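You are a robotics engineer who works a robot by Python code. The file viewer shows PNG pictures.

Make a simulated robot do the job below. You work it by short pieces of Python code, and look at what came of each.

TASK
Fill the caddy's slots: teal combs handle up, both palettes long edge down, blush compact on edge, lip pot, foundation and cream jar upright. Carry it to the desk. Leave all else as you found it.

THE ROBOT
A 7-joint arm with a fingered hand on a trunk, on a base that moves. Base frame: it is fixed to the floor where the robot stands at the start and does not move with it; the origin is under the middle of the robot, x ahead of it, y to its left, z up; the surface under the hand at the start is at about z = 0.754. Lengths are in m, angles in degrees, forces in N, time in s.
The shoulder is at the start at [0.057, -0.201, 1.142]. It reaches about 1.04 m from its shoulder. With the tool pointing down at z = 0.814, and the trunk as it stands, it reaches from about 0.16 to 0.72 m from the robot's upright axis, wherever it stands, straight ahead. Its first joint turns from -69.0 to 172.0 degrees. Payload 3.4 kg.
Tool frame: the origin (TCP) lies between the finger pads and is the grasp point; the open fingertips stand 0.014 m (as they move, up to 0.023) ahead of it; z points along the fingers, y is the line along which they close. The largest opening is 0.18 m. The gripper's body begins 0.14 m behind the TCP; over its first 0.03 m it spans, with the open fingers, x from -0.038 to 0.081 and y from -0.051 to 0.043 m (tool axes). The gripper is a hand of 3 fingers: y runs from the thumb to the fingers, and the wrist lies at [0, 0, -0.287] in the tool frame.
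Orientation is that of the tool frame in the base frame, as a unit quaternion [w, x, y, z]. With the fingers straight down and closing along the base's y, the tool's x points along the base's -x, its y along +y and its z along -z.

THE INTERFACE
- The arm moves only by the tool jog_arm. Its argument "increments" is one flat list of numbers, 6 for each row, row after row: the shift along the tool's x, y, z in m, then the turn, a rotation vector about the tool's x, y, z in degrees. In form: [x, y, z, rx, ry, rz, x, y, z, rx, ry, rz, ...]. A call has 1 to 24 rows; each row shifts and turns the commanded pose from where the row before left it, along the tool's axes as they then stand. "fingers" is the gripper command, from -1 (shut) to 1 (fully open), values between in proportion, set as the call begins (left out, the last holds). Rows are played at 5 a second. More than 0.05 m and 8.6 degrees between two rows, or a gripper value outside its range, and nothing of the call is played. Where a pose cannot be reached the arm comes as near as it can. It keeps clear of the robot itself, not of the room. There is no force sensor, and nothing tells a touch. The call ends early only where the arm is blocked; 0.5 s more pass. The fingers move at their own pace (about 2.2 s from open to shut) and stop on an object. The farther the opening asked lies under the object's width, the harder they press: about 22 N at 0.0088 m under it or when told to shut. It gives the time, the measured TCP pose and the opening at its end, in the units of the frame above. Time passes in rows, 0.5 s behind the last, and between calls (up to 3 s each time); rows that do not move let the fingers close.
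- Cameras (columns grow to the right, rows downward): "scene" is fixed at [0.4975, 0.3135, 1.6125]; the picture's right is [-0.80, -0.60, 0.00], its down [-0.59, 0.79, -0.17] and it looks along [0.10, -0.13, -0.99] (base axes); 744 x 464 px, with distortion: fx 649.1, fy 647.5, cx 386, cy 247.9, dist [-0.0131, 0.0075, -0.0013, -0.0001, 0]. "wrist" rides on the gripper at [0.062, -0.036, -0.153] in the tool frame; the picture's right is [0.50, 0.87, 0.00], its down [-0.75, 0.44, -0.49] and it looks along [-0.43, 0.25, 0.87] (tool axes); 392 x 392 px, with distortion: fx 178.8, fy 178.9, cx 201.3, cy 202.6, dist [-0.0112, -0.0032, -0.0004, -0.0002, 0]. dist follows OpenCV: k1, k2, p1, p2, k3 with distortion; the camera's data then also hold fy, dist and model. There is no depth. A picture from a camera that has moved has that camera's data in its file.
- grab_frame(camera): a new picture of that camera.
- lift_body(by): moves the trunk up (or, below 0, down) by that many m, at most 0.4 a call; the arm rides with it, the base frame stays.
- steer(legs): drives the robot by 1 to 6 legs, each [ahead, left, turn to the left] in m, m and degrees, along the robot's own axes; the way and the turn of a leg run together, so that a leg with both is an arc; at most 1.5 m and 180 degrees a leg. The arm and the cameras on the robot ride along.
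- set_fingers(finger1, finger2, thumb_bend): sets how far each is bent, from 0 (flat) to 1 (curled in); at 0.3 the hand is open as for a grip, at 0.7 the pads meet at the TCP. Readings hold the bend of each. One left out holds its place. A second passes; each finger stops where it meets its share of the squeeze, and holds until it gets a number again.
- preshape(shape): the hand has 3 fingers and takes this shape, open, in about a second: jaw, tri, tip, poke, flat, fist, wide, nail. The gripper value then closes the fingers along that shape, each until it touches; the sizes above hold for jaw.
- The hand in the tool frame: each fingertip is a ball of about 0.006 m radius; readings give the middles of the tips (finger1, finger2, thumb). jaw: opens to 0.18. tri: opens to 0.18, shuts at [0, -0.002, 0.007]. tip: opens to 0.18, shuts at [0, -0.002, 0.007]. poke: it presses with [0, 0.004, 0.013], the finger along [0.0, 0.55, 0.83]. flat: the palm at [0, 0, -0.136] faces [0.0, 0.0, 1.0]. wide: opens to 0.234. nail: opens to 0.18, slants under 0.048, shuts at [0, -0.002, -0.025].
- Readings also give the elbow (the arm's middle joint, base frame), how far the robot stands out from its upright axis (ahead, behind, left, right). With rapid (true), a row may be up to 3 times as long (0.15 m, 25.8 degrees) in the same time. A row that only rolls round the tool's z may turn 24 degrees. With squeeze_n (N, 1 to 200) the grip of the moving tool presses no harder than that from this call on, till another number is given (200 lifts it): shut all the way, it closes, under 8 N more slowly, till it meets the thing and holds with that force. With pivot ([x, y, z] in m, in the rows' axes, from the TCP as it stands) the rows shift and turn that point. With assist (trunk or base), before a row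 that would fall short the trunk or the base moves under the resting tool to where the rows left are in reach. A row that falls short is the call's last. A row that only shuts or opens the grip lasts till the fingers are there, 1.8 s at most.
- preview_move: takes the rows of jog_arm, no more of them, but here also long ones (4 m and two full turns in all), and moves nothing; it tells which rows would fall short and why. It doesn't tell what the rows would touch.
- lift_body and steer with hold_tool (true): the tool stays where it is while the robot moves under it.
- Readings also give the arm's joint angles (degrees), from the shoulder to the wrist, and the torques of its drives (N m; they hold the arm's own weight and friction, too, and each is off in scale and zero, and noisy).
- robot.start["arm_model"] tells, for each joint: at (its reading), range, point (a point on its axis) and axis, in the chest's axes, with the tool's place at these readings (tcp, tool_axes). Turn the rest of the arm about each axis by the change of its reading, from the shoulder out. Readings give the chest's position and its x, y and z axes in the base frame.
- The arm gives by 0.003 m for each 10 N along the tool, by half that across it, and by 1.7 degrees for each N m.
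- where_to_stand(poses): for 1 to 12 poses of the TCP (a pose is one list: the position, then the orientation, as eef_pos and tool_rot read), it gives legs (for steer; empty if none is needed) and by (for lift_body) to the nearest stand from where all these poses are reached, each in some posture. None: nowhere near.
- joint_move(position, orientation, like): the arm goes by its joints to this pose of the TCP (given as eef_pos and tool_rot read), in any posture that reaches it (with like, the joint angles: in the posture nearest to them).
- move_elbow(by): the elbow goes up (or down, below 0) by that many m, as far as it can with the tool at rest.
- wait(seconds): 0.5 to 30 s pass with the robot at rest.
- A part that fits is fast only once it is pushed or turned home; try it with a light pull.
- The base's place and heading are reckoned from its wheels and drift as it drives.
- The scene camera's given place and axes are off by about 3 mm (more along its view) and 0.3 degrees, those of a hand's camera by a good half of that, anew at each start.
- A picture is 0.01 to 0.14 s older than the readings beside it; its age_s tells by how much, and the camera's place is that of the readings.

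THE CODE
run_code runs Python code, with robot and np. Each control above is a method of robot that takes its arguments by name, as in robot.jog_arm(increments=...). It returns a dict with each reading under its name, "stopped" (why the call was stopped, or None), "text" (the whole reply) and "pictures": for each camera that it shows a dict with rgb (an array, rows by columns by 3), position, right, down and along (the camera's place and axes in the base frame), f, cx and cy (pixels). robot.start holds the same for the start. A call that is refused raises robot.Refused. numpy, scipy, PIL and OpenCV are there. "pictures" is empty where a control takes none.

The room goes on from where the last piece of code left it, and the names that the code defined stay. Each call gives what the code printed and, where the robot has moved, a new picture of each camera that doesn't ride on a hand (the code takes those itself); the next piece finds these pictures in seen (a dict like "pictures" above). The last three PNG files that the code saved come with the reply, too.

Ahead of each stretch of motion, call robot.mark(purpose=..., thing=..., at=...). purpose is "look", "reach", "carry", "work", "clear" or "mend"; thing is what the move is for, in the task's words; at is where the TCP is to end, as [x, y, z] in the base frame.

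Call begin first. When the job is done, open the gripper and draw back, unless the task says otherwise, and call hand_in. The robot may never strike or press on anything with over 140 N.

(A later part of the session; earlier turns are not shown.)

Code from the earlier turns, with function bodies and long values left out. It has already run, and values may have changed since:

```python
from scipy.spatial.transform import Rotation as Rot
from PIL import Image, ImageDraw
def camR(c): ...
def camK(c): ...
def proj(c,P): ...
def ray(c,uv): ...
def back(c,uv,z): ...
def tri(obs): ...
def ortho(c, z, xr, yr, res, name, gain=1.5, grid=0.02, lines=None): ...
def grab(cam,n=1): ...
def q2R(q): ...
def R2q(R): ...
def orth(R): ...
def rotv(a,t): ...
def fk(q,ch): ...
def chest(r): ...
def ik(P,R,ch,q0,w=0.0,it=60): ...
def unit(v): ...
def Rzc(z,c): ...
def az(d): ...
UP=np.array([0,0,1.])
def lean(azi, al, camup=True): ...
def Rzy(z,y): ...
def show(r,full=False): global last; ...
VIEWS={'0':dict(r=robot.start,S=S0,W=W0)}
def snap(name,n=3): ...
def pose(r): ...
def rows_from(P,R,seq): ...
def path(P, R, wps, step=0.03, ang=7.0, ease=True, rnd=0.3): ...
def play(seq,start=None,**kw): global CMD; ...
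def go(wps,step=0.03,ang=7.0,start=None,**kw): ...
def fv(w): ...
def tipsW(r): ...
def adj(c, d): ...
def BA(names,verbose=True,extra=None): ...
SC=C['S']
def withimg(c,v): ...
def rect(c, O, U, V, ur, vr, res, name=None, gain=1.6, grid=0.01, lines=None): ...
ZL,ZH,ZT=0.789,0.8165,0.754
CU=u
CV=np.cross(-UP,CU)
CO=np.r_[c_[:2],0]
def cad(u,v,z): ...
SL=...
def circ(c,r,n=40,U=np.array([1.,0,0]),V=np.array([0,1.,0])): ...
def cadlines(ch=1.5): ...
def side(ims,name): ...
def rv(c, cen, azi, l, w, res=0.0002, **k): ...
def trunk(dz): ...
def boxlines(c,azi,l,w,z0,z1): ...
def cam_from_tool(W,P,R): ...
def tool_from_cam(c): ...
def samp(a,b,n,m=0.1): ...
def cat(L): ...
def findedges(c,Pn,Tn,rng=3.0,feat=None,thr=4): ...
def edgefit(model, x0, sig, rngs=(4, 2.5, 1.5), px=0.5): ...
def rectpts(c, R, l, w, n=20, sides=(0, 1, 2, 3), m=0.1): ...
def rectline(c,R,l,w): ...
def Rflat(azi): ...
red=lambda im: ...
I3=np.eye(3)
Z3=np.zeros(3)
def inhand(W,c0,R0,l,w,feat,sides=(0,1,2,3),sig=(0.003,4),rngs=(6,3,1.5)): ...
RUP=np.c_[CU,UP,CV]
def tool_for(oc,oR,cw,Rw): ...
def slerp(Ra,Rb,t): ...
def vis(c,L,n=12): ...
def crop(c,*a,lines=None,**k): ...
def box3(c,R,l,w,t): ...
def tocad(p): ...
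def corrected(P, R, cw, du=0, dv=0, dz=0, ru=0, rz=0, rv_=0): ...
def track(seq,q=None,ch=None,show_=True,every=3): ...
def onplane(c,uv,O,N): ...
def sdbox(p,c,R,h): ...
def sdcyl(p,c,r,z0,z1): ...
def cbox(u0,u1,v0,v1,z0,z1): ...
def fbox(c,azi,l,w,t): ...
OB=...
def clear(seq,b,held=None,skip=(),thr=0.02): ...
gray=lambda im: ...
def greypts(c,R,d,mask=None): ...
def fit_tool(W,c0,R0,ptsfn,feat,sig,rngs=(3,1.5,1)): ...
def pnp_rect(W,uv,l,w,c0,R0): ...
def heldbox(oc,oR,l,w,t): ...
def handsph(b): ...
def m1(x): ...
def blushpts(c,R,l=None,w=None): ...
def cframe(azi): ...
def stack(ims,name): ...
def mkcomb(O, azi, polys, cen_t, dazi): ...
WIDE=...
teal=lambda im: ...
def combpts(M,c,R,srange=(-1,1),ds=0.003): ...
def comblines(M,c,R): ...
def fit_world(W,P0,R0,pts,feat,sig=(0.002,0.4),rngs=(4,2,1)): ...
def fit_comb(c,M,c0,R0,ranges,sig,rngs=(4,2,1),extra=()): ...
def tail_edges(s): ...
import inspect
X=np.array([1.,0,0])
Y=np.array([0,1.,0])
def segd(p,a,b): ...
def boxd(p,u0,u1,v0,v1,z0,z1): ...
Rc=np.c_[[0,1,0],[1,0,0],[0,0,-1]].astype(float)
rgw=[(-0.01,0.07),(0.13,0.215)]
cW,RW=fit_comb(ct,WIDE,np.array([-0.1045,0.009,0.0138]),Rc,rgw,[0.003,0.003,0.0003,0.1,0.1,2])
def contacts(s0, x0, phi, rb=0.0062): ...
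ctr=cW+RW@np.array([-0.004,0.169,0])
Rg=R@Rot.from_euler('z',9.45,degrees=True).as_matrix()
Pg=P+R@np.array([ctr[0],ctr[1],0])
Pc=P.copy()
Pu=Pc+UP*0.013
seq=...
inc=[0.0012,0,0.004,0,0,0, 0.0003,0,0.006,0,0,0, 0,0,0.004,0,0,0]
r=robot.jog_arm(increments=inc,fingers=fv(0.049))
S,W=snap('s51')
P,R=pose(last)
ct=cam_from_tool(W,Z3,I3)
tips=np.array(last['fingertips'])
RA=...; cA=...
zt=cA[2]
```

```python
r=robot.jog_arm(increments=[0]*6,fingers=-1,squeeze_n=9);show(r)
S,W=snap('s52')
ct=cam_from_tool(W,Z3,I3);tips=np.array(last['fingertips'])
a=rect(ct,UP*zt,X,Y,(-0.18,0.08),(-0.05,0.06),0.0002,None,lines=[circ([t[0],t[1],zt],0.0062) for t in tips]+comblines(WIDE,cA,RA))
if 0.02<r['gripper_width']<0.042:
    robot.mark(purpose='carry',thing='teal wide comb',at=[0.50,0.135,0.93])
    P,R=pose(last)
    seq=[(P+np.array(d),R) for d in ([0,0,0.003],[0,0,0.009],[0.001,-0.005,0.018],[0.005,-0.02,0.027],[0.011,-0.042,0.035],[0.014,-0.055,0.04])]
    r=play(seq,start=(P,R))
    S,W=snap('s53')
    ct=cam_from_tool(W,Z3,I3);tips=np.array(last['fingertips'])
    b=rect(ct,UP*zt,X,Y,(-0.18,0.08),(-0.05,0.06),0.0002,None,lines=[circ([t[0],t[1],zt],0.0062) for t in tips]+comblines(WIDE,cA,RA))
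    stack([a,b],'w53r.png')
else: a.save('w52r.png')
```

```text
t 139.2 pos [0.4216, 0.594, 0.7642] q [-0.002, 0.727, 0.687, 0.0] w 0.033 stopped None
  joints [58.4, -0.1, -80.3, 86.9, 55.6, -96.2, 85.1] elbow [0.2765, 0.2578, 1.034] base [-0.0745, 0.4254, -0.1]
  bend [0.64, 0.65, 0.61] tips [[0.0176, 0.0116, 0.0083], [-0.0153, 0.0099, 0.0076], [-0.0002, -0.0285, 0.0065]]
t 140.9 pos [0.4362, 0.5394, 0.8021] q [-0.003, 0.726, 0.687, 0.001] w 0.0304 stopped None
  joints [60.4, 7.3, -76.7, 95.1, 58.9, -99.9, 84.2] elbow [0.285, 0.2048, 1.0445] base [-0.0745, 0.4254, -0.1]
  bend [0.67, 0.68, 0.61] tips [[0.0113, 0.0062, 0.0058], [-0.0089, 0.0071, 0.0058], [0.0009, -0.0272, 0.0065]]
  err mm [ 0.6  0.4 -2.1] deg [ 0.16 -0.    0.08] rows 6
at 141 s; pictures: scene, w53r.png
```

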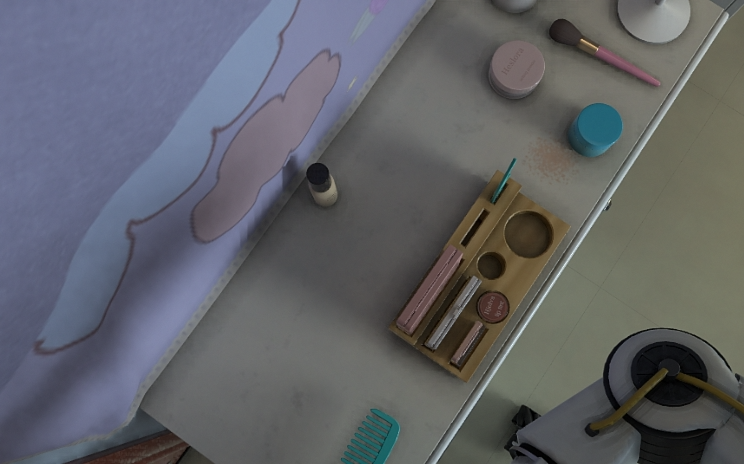

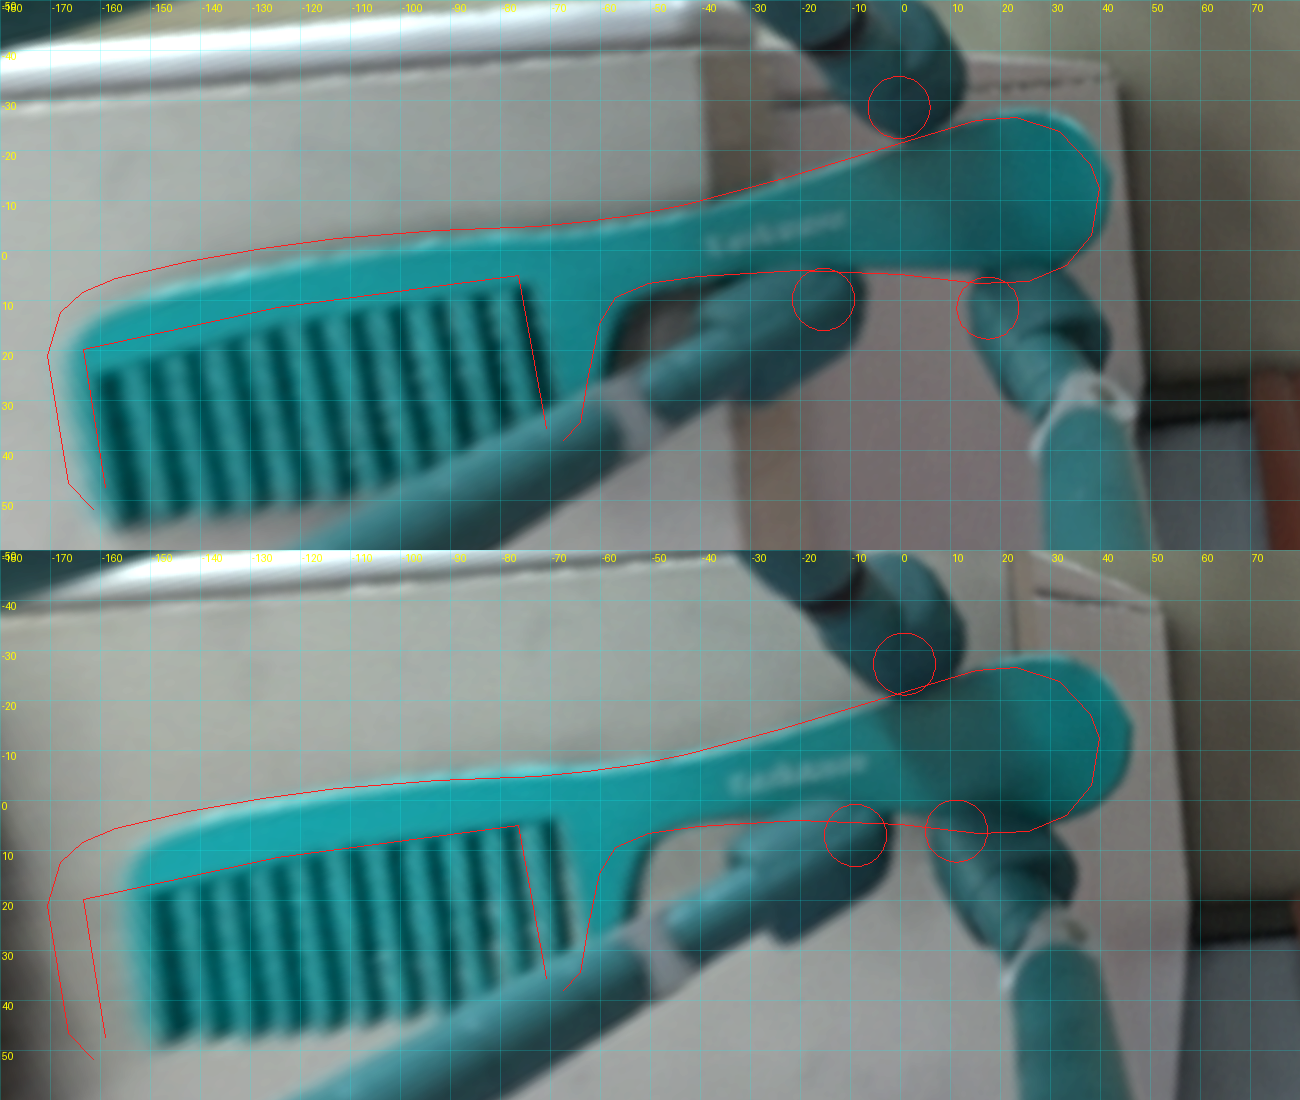

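```python
S,W=snap('s54');g=robot.grab_frame(camera='wrist');print({k:g[k] for k in g if k in('t','fingertips','bend','gripper_width')})
ct=cam_from_tool(W,Z3,I3)
D=Rot.from_euler('y',1.5,degrees=True).as_matrix()
c6,R6=fit_comb(ct,WIDE,np.array([-0.161,0.031,0.009]),D@RA,[(-0.01,0.10),(0.19,0.215)],[0.003,0.003,0.004,3,3,2],rngs=(4,3,2,1))
print(c6,R6, c6+R6@np.array([-0.01,0.161,0]))
P,R=pose(last)
side([crop(VIEWS['s53']['W'],110,100,260,320,4,None,grid=None,lines=None),crop(ct,110,100,260,320,4,None,grid=None,lines=comblines(WIDE,c6,R6)),crop(withimg(SC,S),330,390,420,464,6,None,grid=None,lines=comblines(WIDE,P+R@c6,R@R6))],'f54.png')
```

```text
{}
fit: n 102 median px 0.22
 comb shift mm [0.4 0.7 0.9] rot [-2.96  0.6  -0.79]
[-0.1606  0.0317  0.0099] [[ 0.1757  0.9838 -0.0369]
 [ 0.9828 -0.1775 -0.0515]
 [-0.0572 -0.0272 -0.998 ]] [-0.004  -0.0067  0.0061]
at 141 s; pictures: f54.png
```

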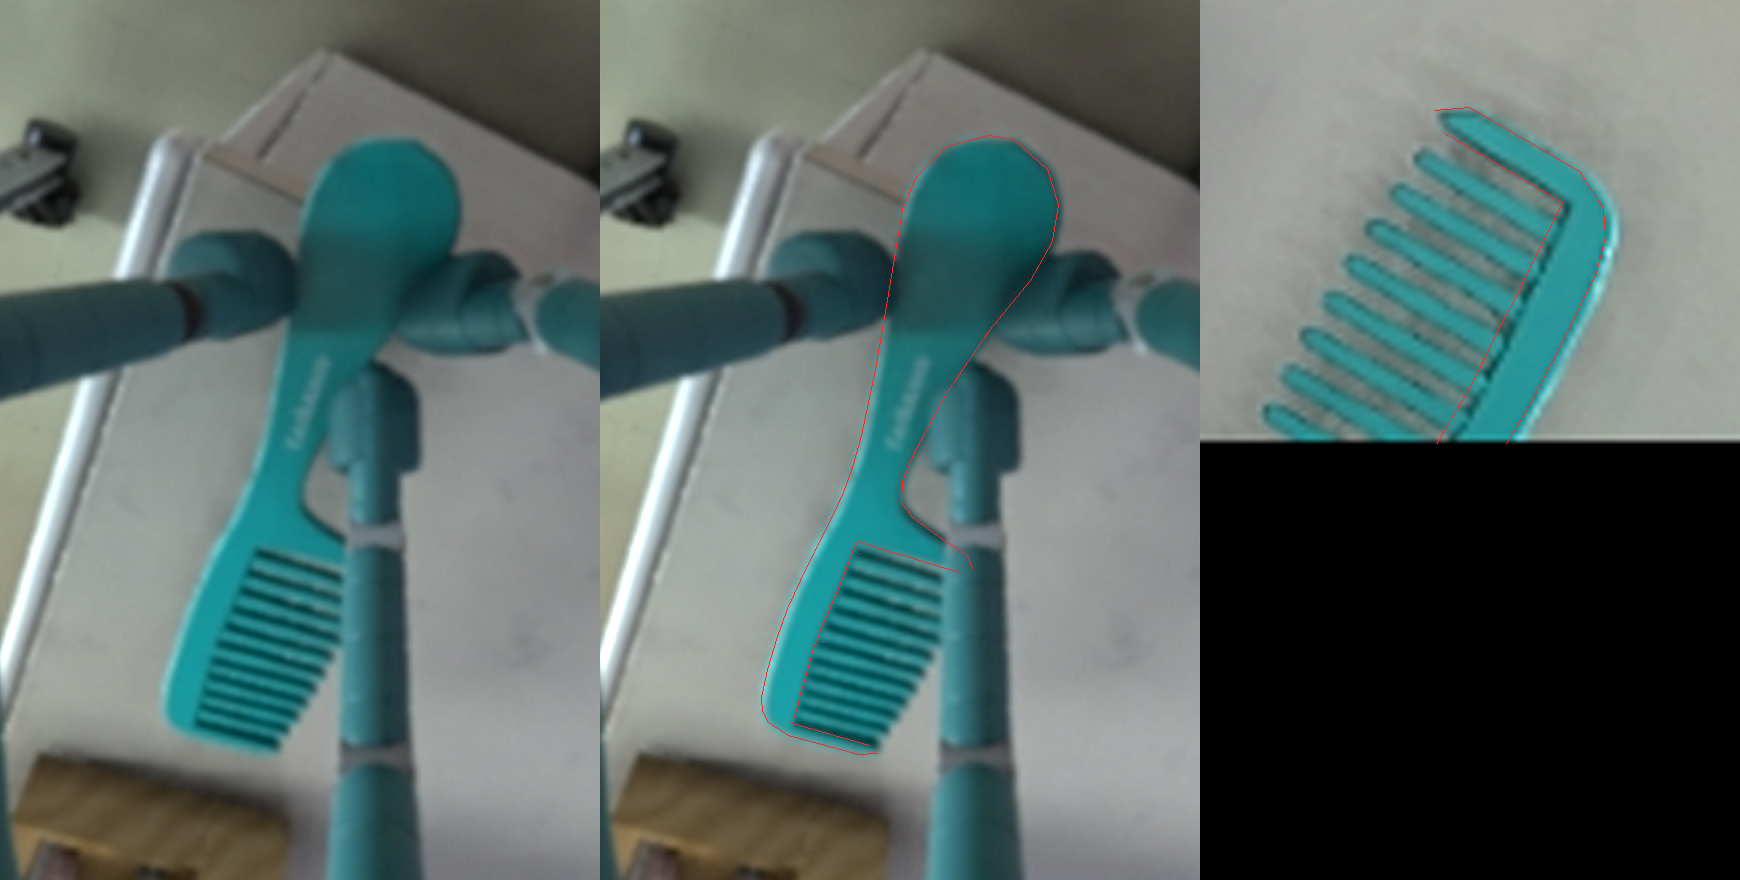

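```python
oR=Rot.from_rotvec(np.radians(1.5)*R6[:,1]).as_matrix()@R6;print(oR)
oc=c6-R6[:,2]*0.0024
u,v,l,w,zs,dep=SL['wide']
cw=cad(u+0.3,v+1,ZH+0.02)
Ph,Rh=tool_for(oc,oR,cw,RUP);print(Ph,R2q(Rh))
P,R=pose(last)
held=np.array([oc+oR@np.array([a,s,0]) for a in(-0.025,0,0.024) for s in(0,0.05,0.1)]+[oc+oR@np.array([a,0.2,0]) for a in(-0.027,0.006)])
wps=[(P+np.array([0.005,-0.035,0.125]),slerp(R,Rh,0.15)),(np.array([0.465,0.35,1.03]),slerp(R,Rh,0.55)),(np.array([0.485,0.21,1.052]),slerp(R,Rh,0.88)),(Ph+np.array([-0.003,0.006,0.033]),slerp(R,Rh,1.0)),(Ph,Rh)]
seq=path(P,R,wps,step=0.04,ang=7.5);print(len(seq))
bend=last['bend']
clear(seq,bend,held,thr=0.05)
rows=np.array(rows_from(P,R,seq)).reshape(-1,6);print(np.linalg.norm(rows[:,:3],axis=1).max(),np.linalg.norm(rows[:,3:],axis=1).max())
print(robot.preview_move(increments=rows_from(P,R,seq+[(Ph-UP*0.04,Rh),(Ph-UP*0.075,Rh)])[:144])['text'])
clear([(Ph-UP*d,Rh) for d in (0,0.02,0.04,0.06,0.075)],bend,thr=0.05)
clear([(Ph-UP*0.075,Rh)],[0.59]*3,thr=0.05)
for p_,r_ in seq: print(p_.round(3),(p_+r_@oc).round(3))
```

```text
[[ 0.1766  0.9838 -0.0322]
 [ 0.9838 -0.1775 -0.0257]
 [-0.031  -0.0272 -0.9991]]
[0.4994 0.1276 1.0004] [np.float64(-0.084783541262624), np.float64(0.71550416762151), np.float64(-0.04055183700363345), np.float64(0.6922579618630976)]
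19
clear: {'hi': (np.float64(20.0), 18, 'held'), 'pink': (np.float64(13.0), 16, 'held'), 'greyin': (np.float64(41.0), 18, 'held'), 'tail': (np.float64(15.5), 18, 'held')}
0.04624432169466864 7.436915079008836
would fall short: row 12, 13, 14, 15 (row 12: joint 2, 4 at its end (1 is at the shoulder); short by 0.025 m and 7.0 degrees; another posture of the arm reaches the last pose; with assist the robot looks for a place from which the rows are in reach)
fingertips at the last pose, as now bent (base frame): [[0.506, 0.119, 0.939], [0.505, 0.122, 0.919], [0.505, 0.153, 0.934]]
clear: {'tail': (np.float64(15.6), 3, 'pad0')}
clear: {'pink': (np.float64(47.9), 0, 'pad1'), 'tail': (np.float64(4.4), 0, 'pad0')}
[0.437 0.535 0.829] [0.454 0.373 0.811]
[0.438 0.526 0.872] [0.448 0.364 0.845]
[0.44  0.514 0.908] [0.442 0.354 0.872]
[0.442 0.5   0.935] [0.436 0.343 0.887]
[0.445 0.481 0.956] [0.43  0.329 0.896]
[0.448 0.459 0.976] [0.426 0.314 0.903]
[0.452 0.434 0.994] [0.424 0.297 0.907]
[0.456 0.408 1.008] [0.424 0.281 0.909]
[0.46  0.381 1.02 ] [0.426 0.265 0.909]
[0.464 0.355 1.029] [0.429 0.251 0.907]
[0.468 0.33  1.035] [0.433 0.239 0.903]
[0.471 0.306 1.041] [0.439 0.228 0.9  ]
[0.475 0.281 1.046] [0.447 0.218 0.897]
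[0.478 0.255 1.05 ] [0.456 0.206 0.895]
[0.483 0.227 1.052] [0.467 0.191 0.892]
[0.487 0.192 1.051] [0.481 0.17  0.888]
[0.494 0.147 1.042] [0.496 0.138 0.878]
[0.498 0.129 1.019] [0.506 0.127 0.855]
[0.499 0.128 1.   ] [0.507 0.125 0.836]
at 141 s; pictures: scene
```

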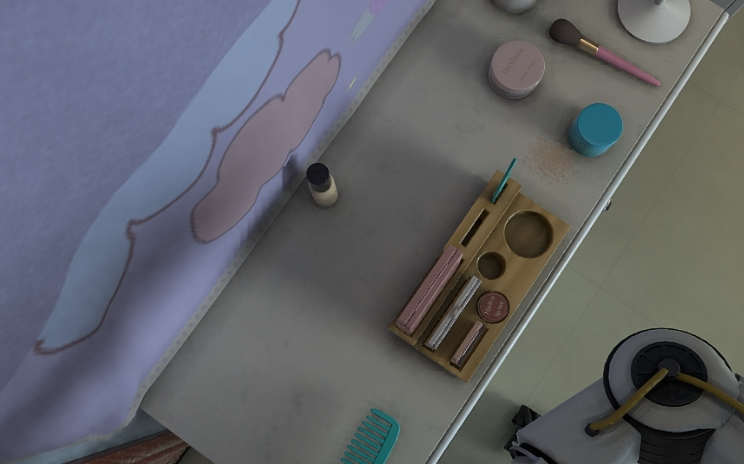

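```python
for xo in (0.52,0.54,0.56):
    wps=[(P+np.array([0.02,-0.035,0.125]),slerp(R,Rh,0.15)),(np.array([xo,0.36,1.03]),slerp(R,Rh,0.55)),(np.array([xo,0.21,1.055]),slerp(R,Rh,0.86)),(Ph+np.array([0.006,0.005,0.038]),slerp(R,Rh,1.0)),(Ph,Rh)]
    seq=path(P,R,wps,step=0.04,ang=7.5);print(len(seq))
    clear(seq,bend,held,thr=0.05)
    rows=np.array(rows_from(P,R,seq)).reshape(-1,6);print(np.linalg.norm(rows[:,:3],axis=1).max(),np.linalg.norm(rows[:,3:],axis=1).max())
    t=robot.preview_move(increments=rows_from(P,R,seq+[(Ph-UP*0.04,Rh),(Ph-UP*0.075,Rh)])[:144])['text'];print(t)
    if 'every row' in t:break
```

```text
19
clear: {'hi': (np.float64(20.0), 18, 'held'), 'pink': (np.float64(17.5), 17, 'held'), 'greyin': (np.float64(41.0), 18, 'held'), 'tail': (np.float64(15.5), 18, 'held')}
0.04406801957202071 7.483919580558639
every row is in reach
fingertips at the last pose, as now bent (base frame): [[0.506, 0.119, 0.939], [0.506, 0.122, 0.92], [0.505, 0.153, 0.934]]
at 141 s; pictures: scene
```

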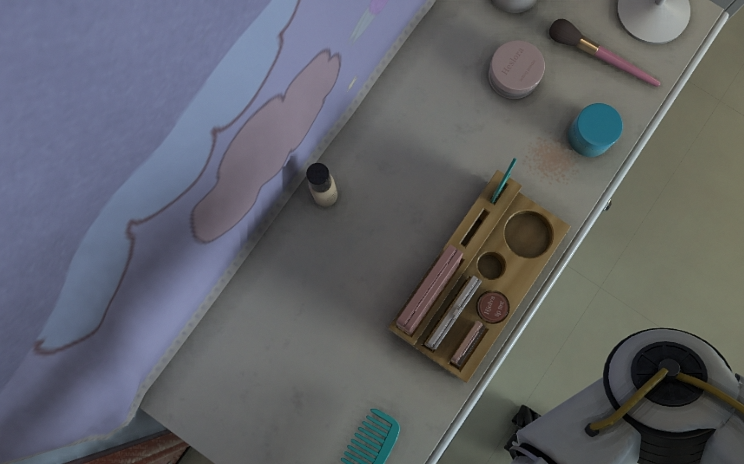

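```python
xo=0.53
Ph2=Ph+UP*0.018
wps=[(P+np.array([0.02,-0.035,0.125]),slerp(R,Rh,0.15)),(np.array([xo,0.36,1.03]),slerp(R,Rh,0.55)),(np.array([xo,0.21,1.057]),slerp(R,Rh,0.86)),(Ph+np.array([0.006,0.005,0.042]),slerp(R,Rh,1.0)),(Ph2,Rh)]
seq=path(P,R,wps,step=0.04,ang=7.5)
clear(seq,bend,held,thr=0.05)
t=robot.preview_move(increments=rows_from(P,R,seq)[:144])['text'];print(t)
if 'every row is in reach' in t:
    robot.mark(purpose='carry',thing='teal wide comb',at=[float(x) for x in (Ph-UP*0.074).round(3)])
    r=play(seq,start=(P,R))
    S,W=snap('s55');SS=withimg(SC,S);P,R=pose(last);Wc=cam_from_tool(W,P,R)
    a=rect(SS,CO+ZH*UP,CU,CV,(0.11,0.27),(-0.01,0.05),0.00013,None,lines=cadlines())
    b=rect(Wc,CO+ZH*UP,CU,CV,(0.11,0.27),(-0.04,0.05),0.00013,None,lines=cadlines())
    stack([a,b],'r55.png')
    crop(cam_from_tool(W,Z3,I3),80,90,280,320,4,'w55.png',grid=10,lines=comblines(WIDE,c6,R6))
```

```text
clear: {'hi': (np.float64(38.0), 18, 'held'), 'pink': (np.float64(17.7), 17, 'held'), 'greyin': (np.float64(48.8), 18, 'held'), 'tail': (np.float64(15.5), 18, 'held')}
every row is in reach
fingertips at the last pose, as now bent (base frame): [[0.506, 0.119, 1.032], [0.505, 0.123, 1.013], [0.505, 0.154, 1.027]]
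t 145.9 pos [0.4988, 0.1294, 1.0232] q [-0.086, 0.716, -0.038, 0.692] w 0.0304 stopped None
  joints [-15.6, 28.1, -4.4, 131.6, -18.6, -26.4, 142.2] elbow [-0.1192, 0.0452, 0.9099] base [-0.0746, 0.4254, -0.1]
  bend [0.67, 0.69, 0.6] tips [[0.0117, 0.0062, 0.0057], [-0.0089, 0.0046, 0.0058], [-0.0004, -0.0272, 0.0069]]
  err mm [-0.6  1.8  4.8] deg [-0.11  0.03  0.31] rows 19
at 146 s; pictures: scene, r55.png, w55.png
```

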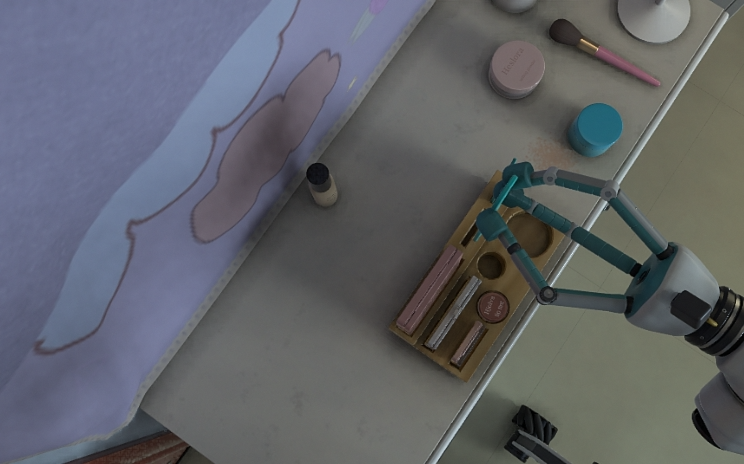

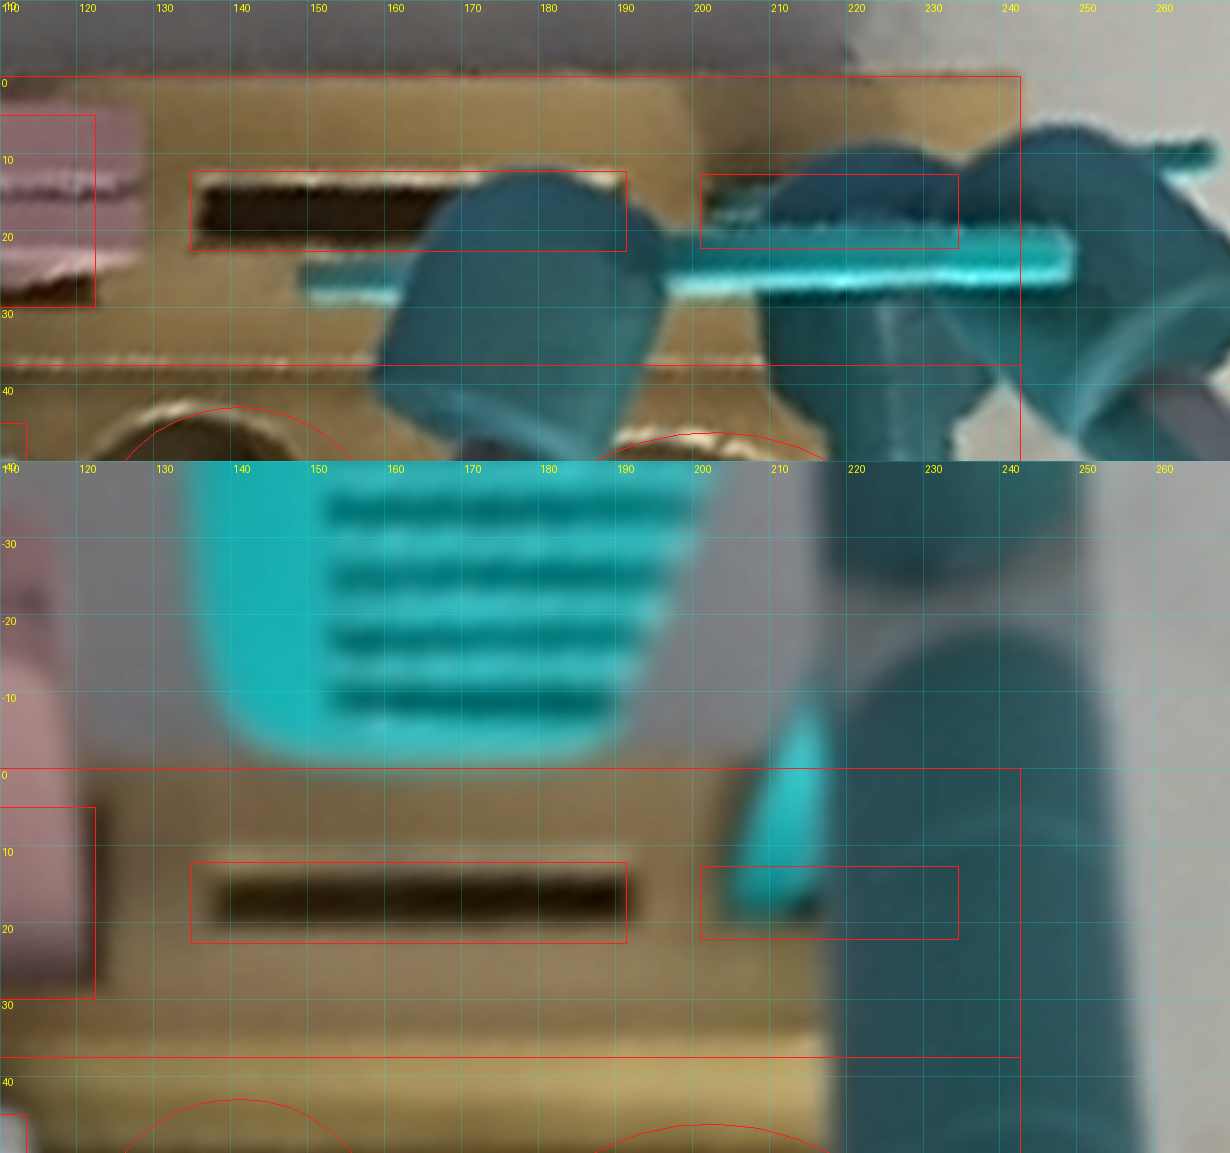

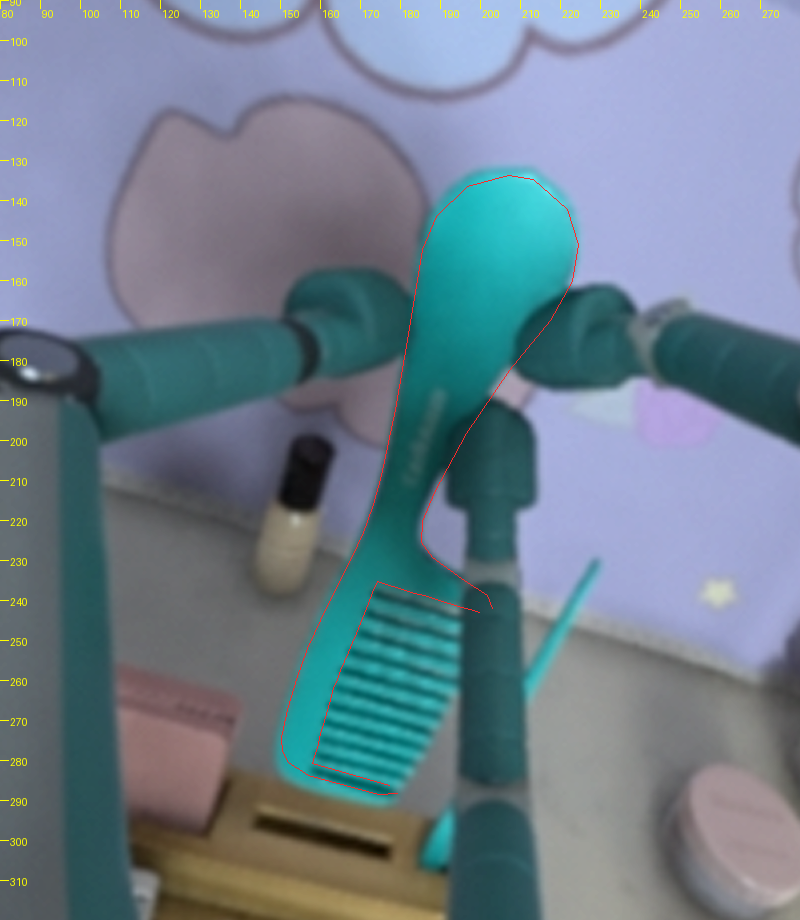

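```python
def slotpts(name):
    u,v,l,w,z,d=SL[name];return u,v,l,w
Rinit=Rot.from_rotvec(np.radians(-1.0)*CU).as_matrix()@RUP
c7,R7=fit_comb(Wc,WIDE,cad(163,28.6,0.858),Rinit,[(-0.01,0.10),(0.185,0.215)],[0.0004,0.004,0.004,3,0.3,3],rngs=(4,3,2,1))
print(tocad(c7),np.degrees(Rot.from_matrix(R7@RUP.T).as_rotvec())@np.c_[CU,UP,CV])
side([crop(Wc,110,110,260,320,5,None,grid=None,lines=comblines(WIDE,c7,R7)+cadlines()),crop(SS,450,150,540,260,9,None,grid=None,lines=comblines(WIDE,c7,R7)+comblines(WIDE,c7-0.0047*R7[:,2],R7))],'f55.png')
```

```text
fit: n 91 median px 0.17
 comb shift mm [-1.1  1.8  3.4] rot [-0.38 -0.   -8.97]
[161.1468  29.658    0.8614] [-1.0081 -8.9718  0.2972]
at 146 s; pictures: f55.png
```

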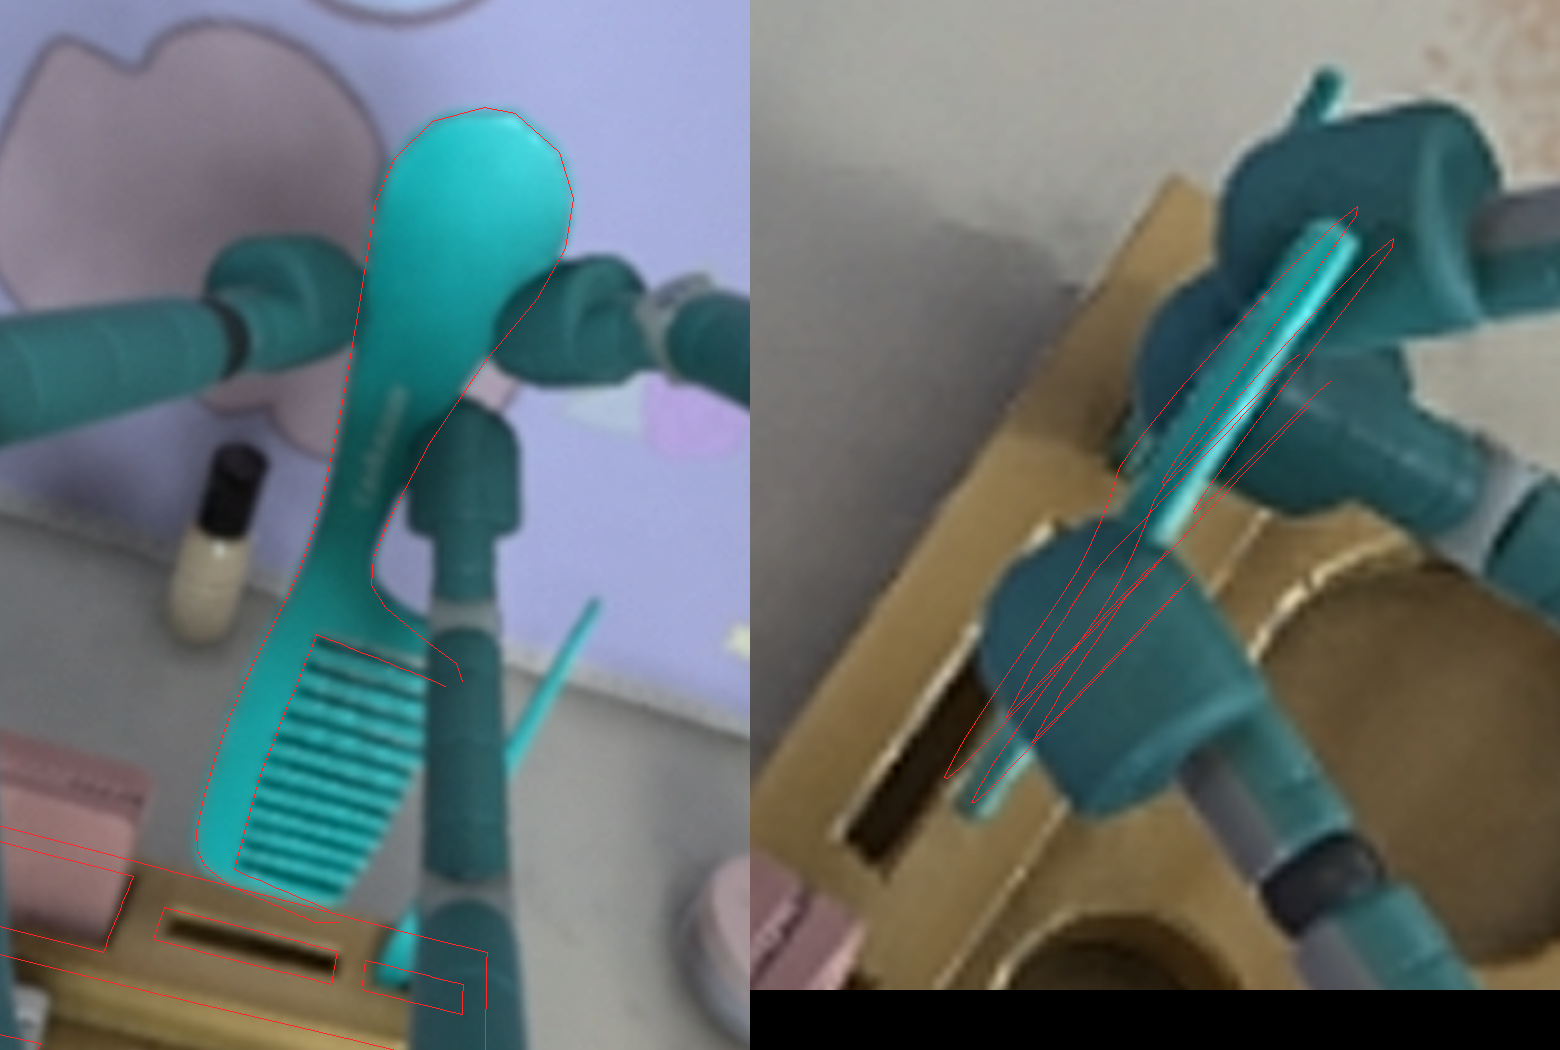

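```python
cw=cad(160,26.2,0.860)
seq=[corrected(P,R,cw,du=3.2*t,dv=-8.5*t,dz=dz,ru=0.9*t,rz=-0.4*t,rv_=-0.3*t) for t,dz in((0.4,-7),(0.85,-20),(1,-32),(1,-38.5))]
r=play(seq,start=(P,R))
S,W=snap('s56');SS=withimg(SC,S);P,R=pose(last);Wc=cam_from_tool(W,P,R)
a=rect(SS,CO+ZH*UP,CU,CV,(0.11,0.27),(-0.01,0.05),0.00013,None,lines=cadlines())
b=rect(Wc,CO+ZH*UP,CU,CV,(0.11,0.27),(-0.03,0.05),0.00013,None,lines=cadlines())
stack([a,b],'r56.png')
```

```text
t 147.1 pos [0.5066, 0.1234, 0.9837] q [-0.084, 0.71, -0.042, 0.698] w 0.0304 stopped None
  joints [-16.1, 22.8, -3.2, 125.0, -21.0, -18.4, 140.8] elbow [-0.1261, 0.0765, 0.8931] base [-0.0745, 0.4254, -0.1]
  bend [0.67, 0.69, 0.6] tips [[0.0117, 0.0062, 0.0057], [-0.0089, 0.0046, 0.0058], [-0.0004, -0.0272, 0.0069]]
  err mm [ 1.7 -2.2 -1. ] deg [-0.14 -0.03 -0.17] rows 4
at 147 s; pictures: scene, r56.png
```

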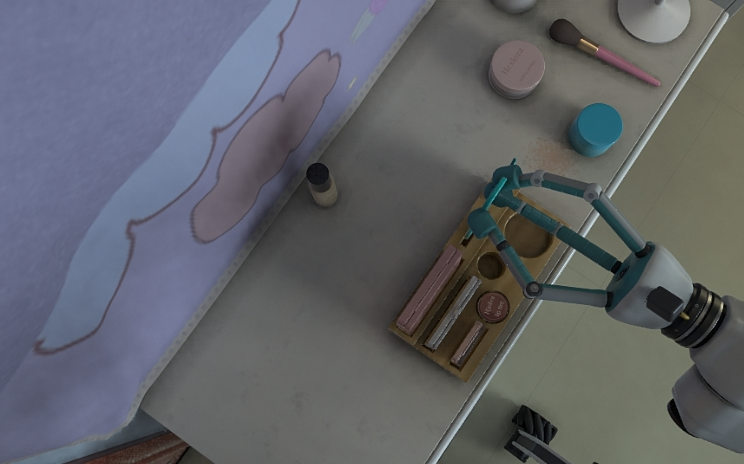

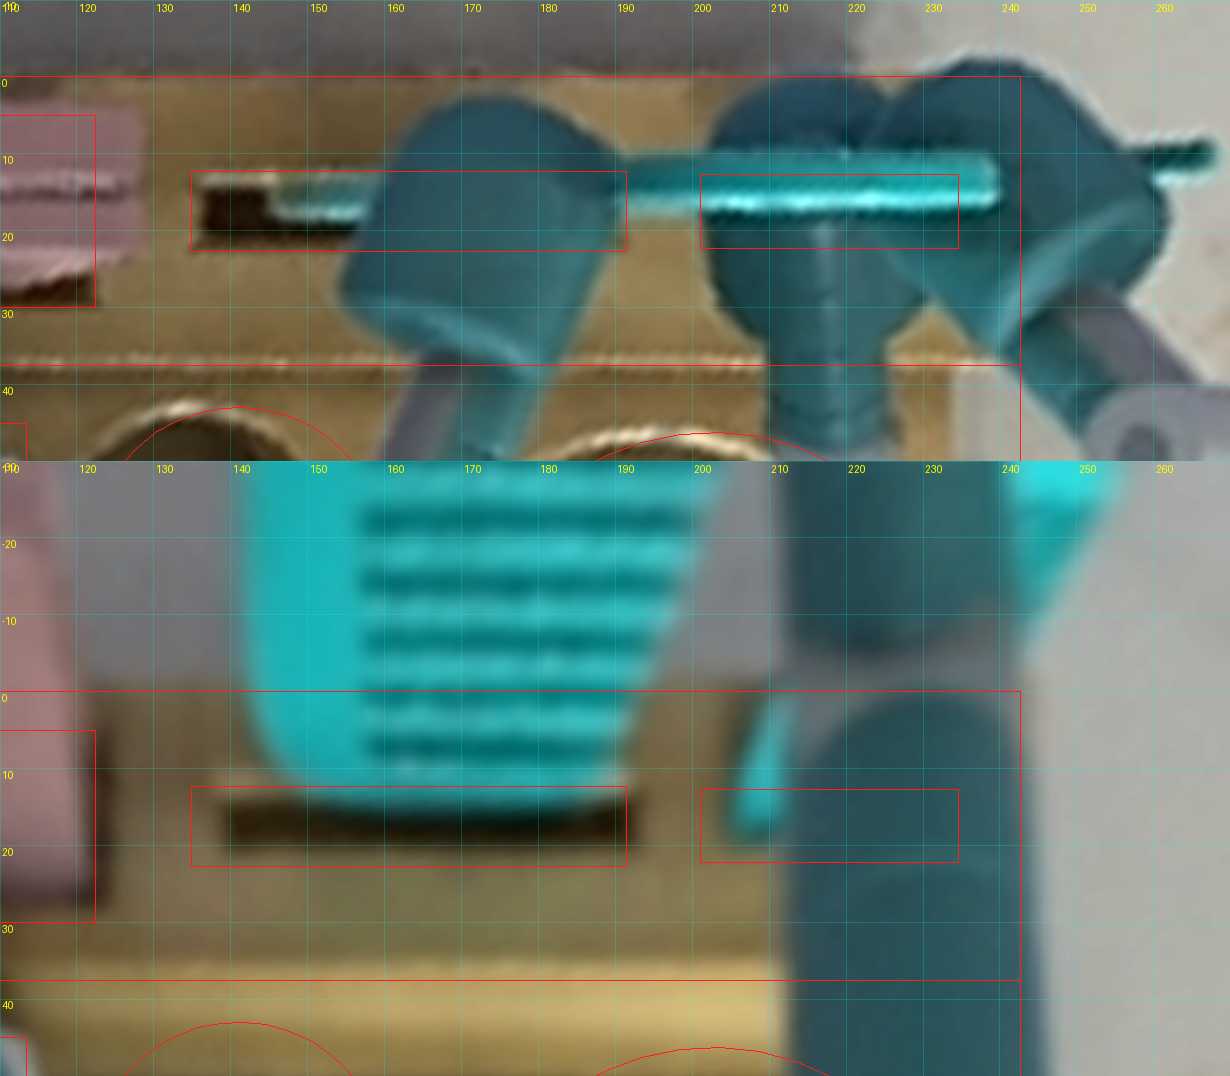

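```python
seq=[(P-UP*d/1000+CV*0.0019,R) for d in (0.3,2.5,6,12,22,34,45,52,55)]
r=play(seq,start=(P,R))
S,W=snap('s57');SS=withimg(SC,S);P,R=pose(last);Wc=cam_from_tool(W,P,R)
a=rect(SS,CO+ZH*UP,CU,CV,(0.11,0.27),(-0.01,0.05),0.00013,None,lines=cadlines())
b=rect(Wc,CO+ZH*UP,CU,CV,(0.11,0.27),(-0.03,0.05),0.00013,None,lines=cadlines())
stack([a,b],'r57.png')
side([crop(VIEWS['s56']['W'],100,100,270,320,4,None),crop(W,100,100,270,320,4,None)],'w57.png')
```

```text
t 149.5 pos [0.5045, 0.1239, 0.9295] q [-0.084, 0.71, -0.042, 0.698] w 0.0299 stopped None
  joints [-17.5, 16.6, -1.7, 118.0, -22.0, -9.4, 136.9] elbow [-0.1384, 0.1157, 0.8833] base [-0.0745, 0.4254, -0.1]
  bend [0.67, 0.69, 0.6] tips [[0.0117, 0.0062, 0.0057], [-0.0089, 0.0046, 0.0058], [-0.0004, -0.0272, 0.0069]]
  err mm [-0.2  0.6  0.8] deg [0. 0. 0.] rows 9
at 150 s; pictures: scene, r57.png, w57.png
```

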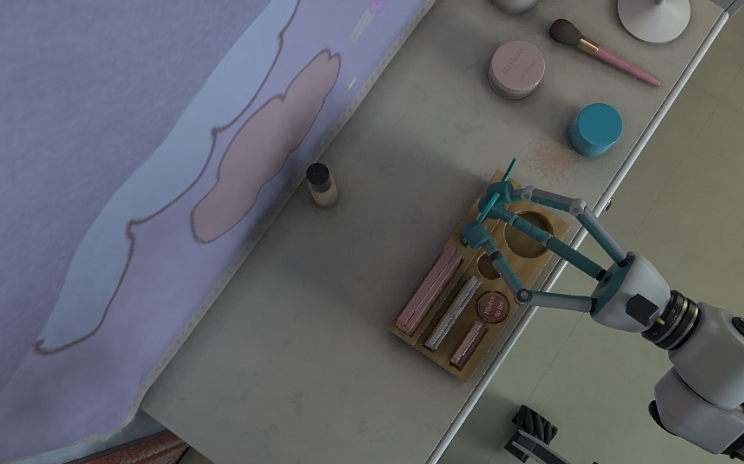

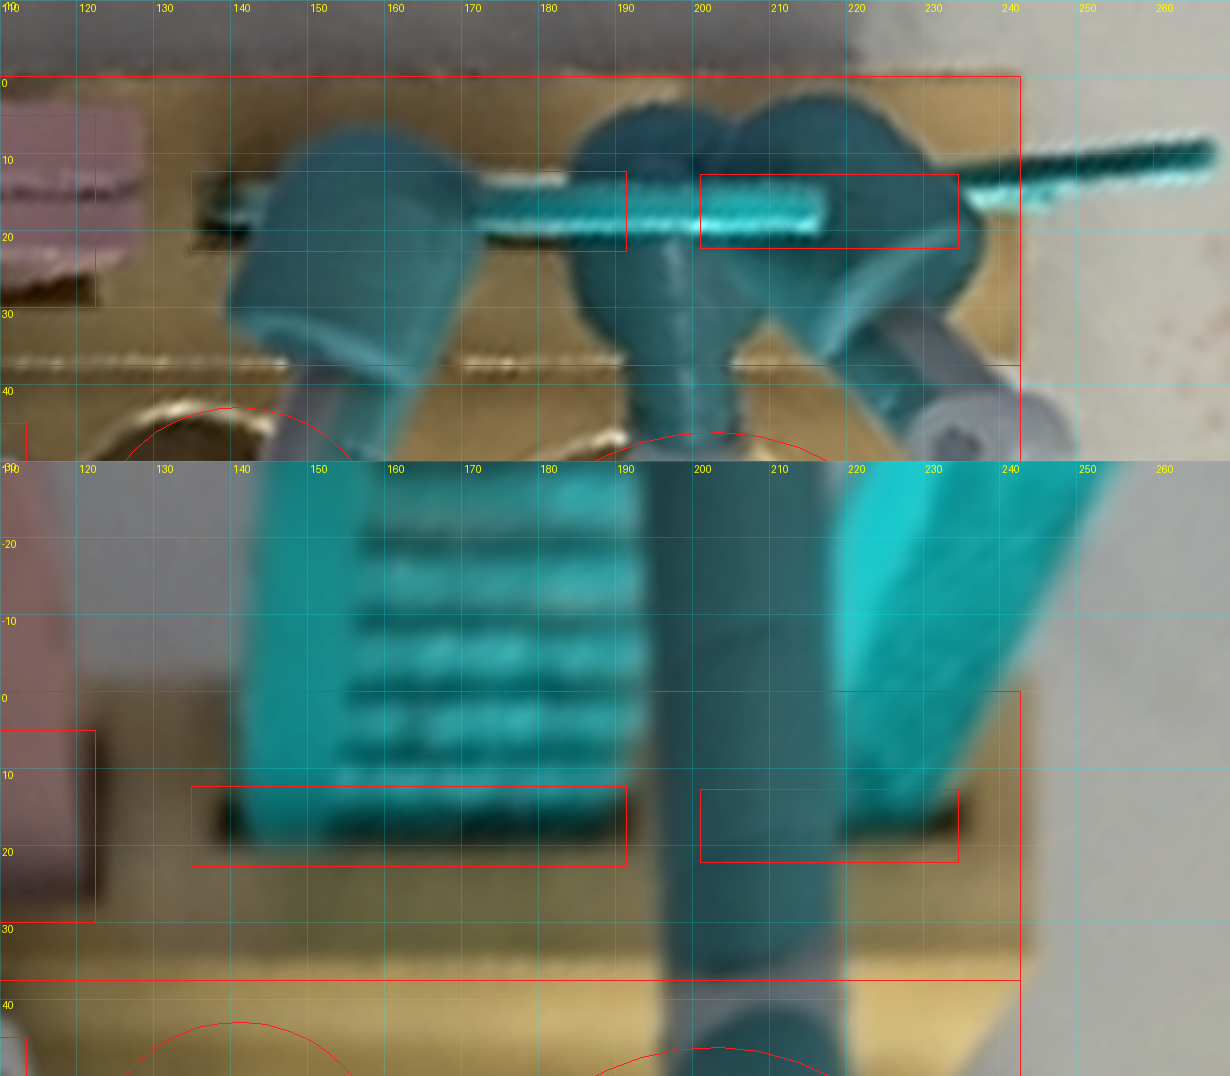

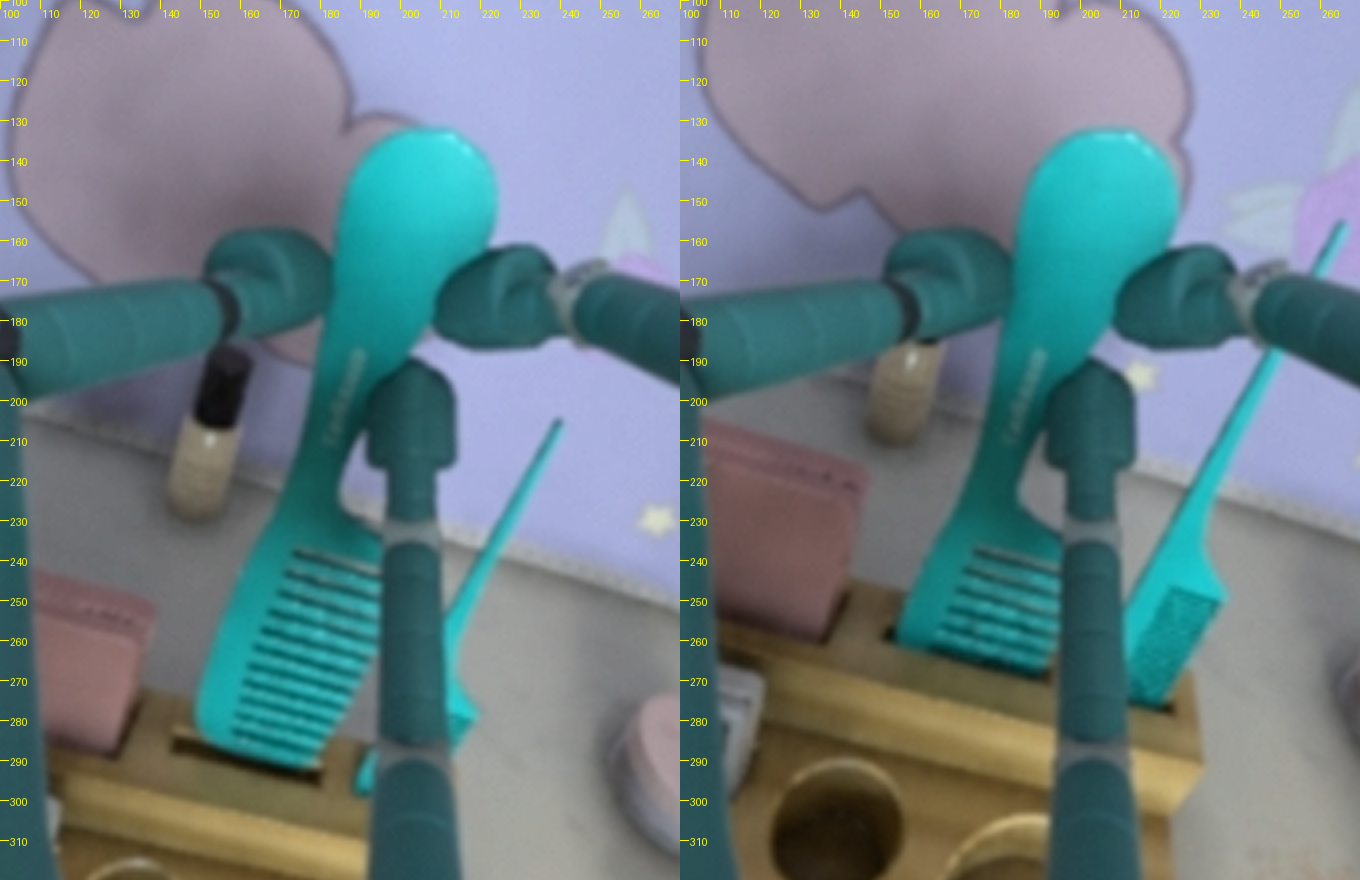

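```python
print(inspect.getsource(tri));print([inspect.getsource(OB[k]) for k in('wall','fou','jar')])
F=np.array([0.697,0.1953,0.754])
def cyl(c,r,z0,z1,cam):
    c=np.array(c);d=unit((np.array(cam['position'])-c)*[1,1,0]);n=np.array([-d[1],d[0],0]);a=np.r_[c[:2],z0];b=np.r_[c[:2],z1]
    return [circ(a,r),circ(b,r),np.array([a+n*r,b+n*r]),np.array([a-n*r,b-n*r])]
ims=[]
for k in('s45','s46','s55'):
    c=VIEWS[k]['W'];uv=proj(c,F+UP*0.05)[0].astype(int)
    ims.append(crop(c,uv[0]-25,uv[1]-35,uv[0]+25,uv[1]+35,7,None,grid=None,lines=cyl(F,0.0155,0.755,0.818,c)+cyl(F,0.013,0.822,0.862,c)))
c=SS;uv=proj(c,F+UP*0.05)[0].astype(int)
ims.append(crop(c,uv[0]-25,uv[1]-35,uv[0]+25,uv[1]+35,7,None,grid=None,lines=cyl(F,0.0155,0.755,0.818,c)+cyl(F,0.013,0.822,0.862,c)))
side(ims,'fou.png')
# wall: rectify onto planes x=const and compare two views
ims=[]
for xw in(0.725,0.74):
    a=rect(VIEWS['s45']['W'],np.array([xw,0,0]),-Y,-UP,(-0.4,0.1),(-1.15,-0.74),0.001,None,grid=0.05,gain=1.2)
    b=rect(VIEWS['s55']['W'],np.array([xw,0,0]),-Y,-UP,(-0.4,0.1),(-1.15,-0.74),0.001,None,grid=0.05,gain=1.2)
    c=rect(SS,np.array([xw,0,0]),-Y,-UP,(-0.4,0.1),(-1.15,-0.74),0.001,None,grid=0.05,gain=1.6)
    side([a,b,c],'tmp.png');ims.append(Image.open('tmp.png').copy())
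stack(ims,'wall.png')
```

```text
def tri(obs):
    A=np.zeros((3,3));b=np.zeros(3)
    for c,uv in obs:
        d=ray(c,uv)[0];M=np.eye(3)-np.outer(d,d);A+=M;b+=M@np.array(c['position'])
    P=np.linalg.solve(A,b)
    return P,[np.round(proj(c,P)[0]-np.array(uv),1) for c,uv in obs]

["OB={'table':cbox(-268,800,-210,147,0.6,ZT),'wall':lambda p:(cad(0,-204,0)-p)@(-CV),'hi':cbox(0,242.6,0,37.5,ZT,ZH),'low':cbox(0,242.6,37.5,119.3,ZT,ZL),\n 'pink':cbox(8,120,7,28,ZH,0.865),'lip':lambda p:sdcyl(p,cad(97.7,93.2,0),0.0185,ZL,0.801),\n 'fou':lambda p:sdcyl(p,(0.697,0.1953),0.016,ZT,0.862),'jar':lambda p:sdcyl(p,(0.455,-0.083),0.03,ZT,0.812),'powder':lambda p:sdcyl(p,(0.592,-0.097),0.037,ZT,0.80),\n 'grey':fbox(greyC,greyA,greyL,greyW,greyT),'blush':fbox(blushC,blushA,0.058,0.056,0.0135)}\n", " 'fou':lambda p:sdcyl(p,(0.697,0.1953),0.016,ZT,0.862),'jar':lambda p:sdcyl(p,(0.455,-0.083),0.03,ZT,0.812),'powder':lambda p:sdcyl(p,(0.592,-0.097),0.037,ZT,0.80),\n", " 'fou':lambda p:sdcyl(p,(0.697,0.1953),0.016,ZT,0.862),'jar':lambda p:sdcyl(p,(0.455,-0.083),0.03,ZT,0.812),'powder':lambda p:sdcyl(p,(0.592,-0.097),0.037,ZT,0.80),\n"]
at 150 s; pictures: fou.png, tmp.png, wall.png
```

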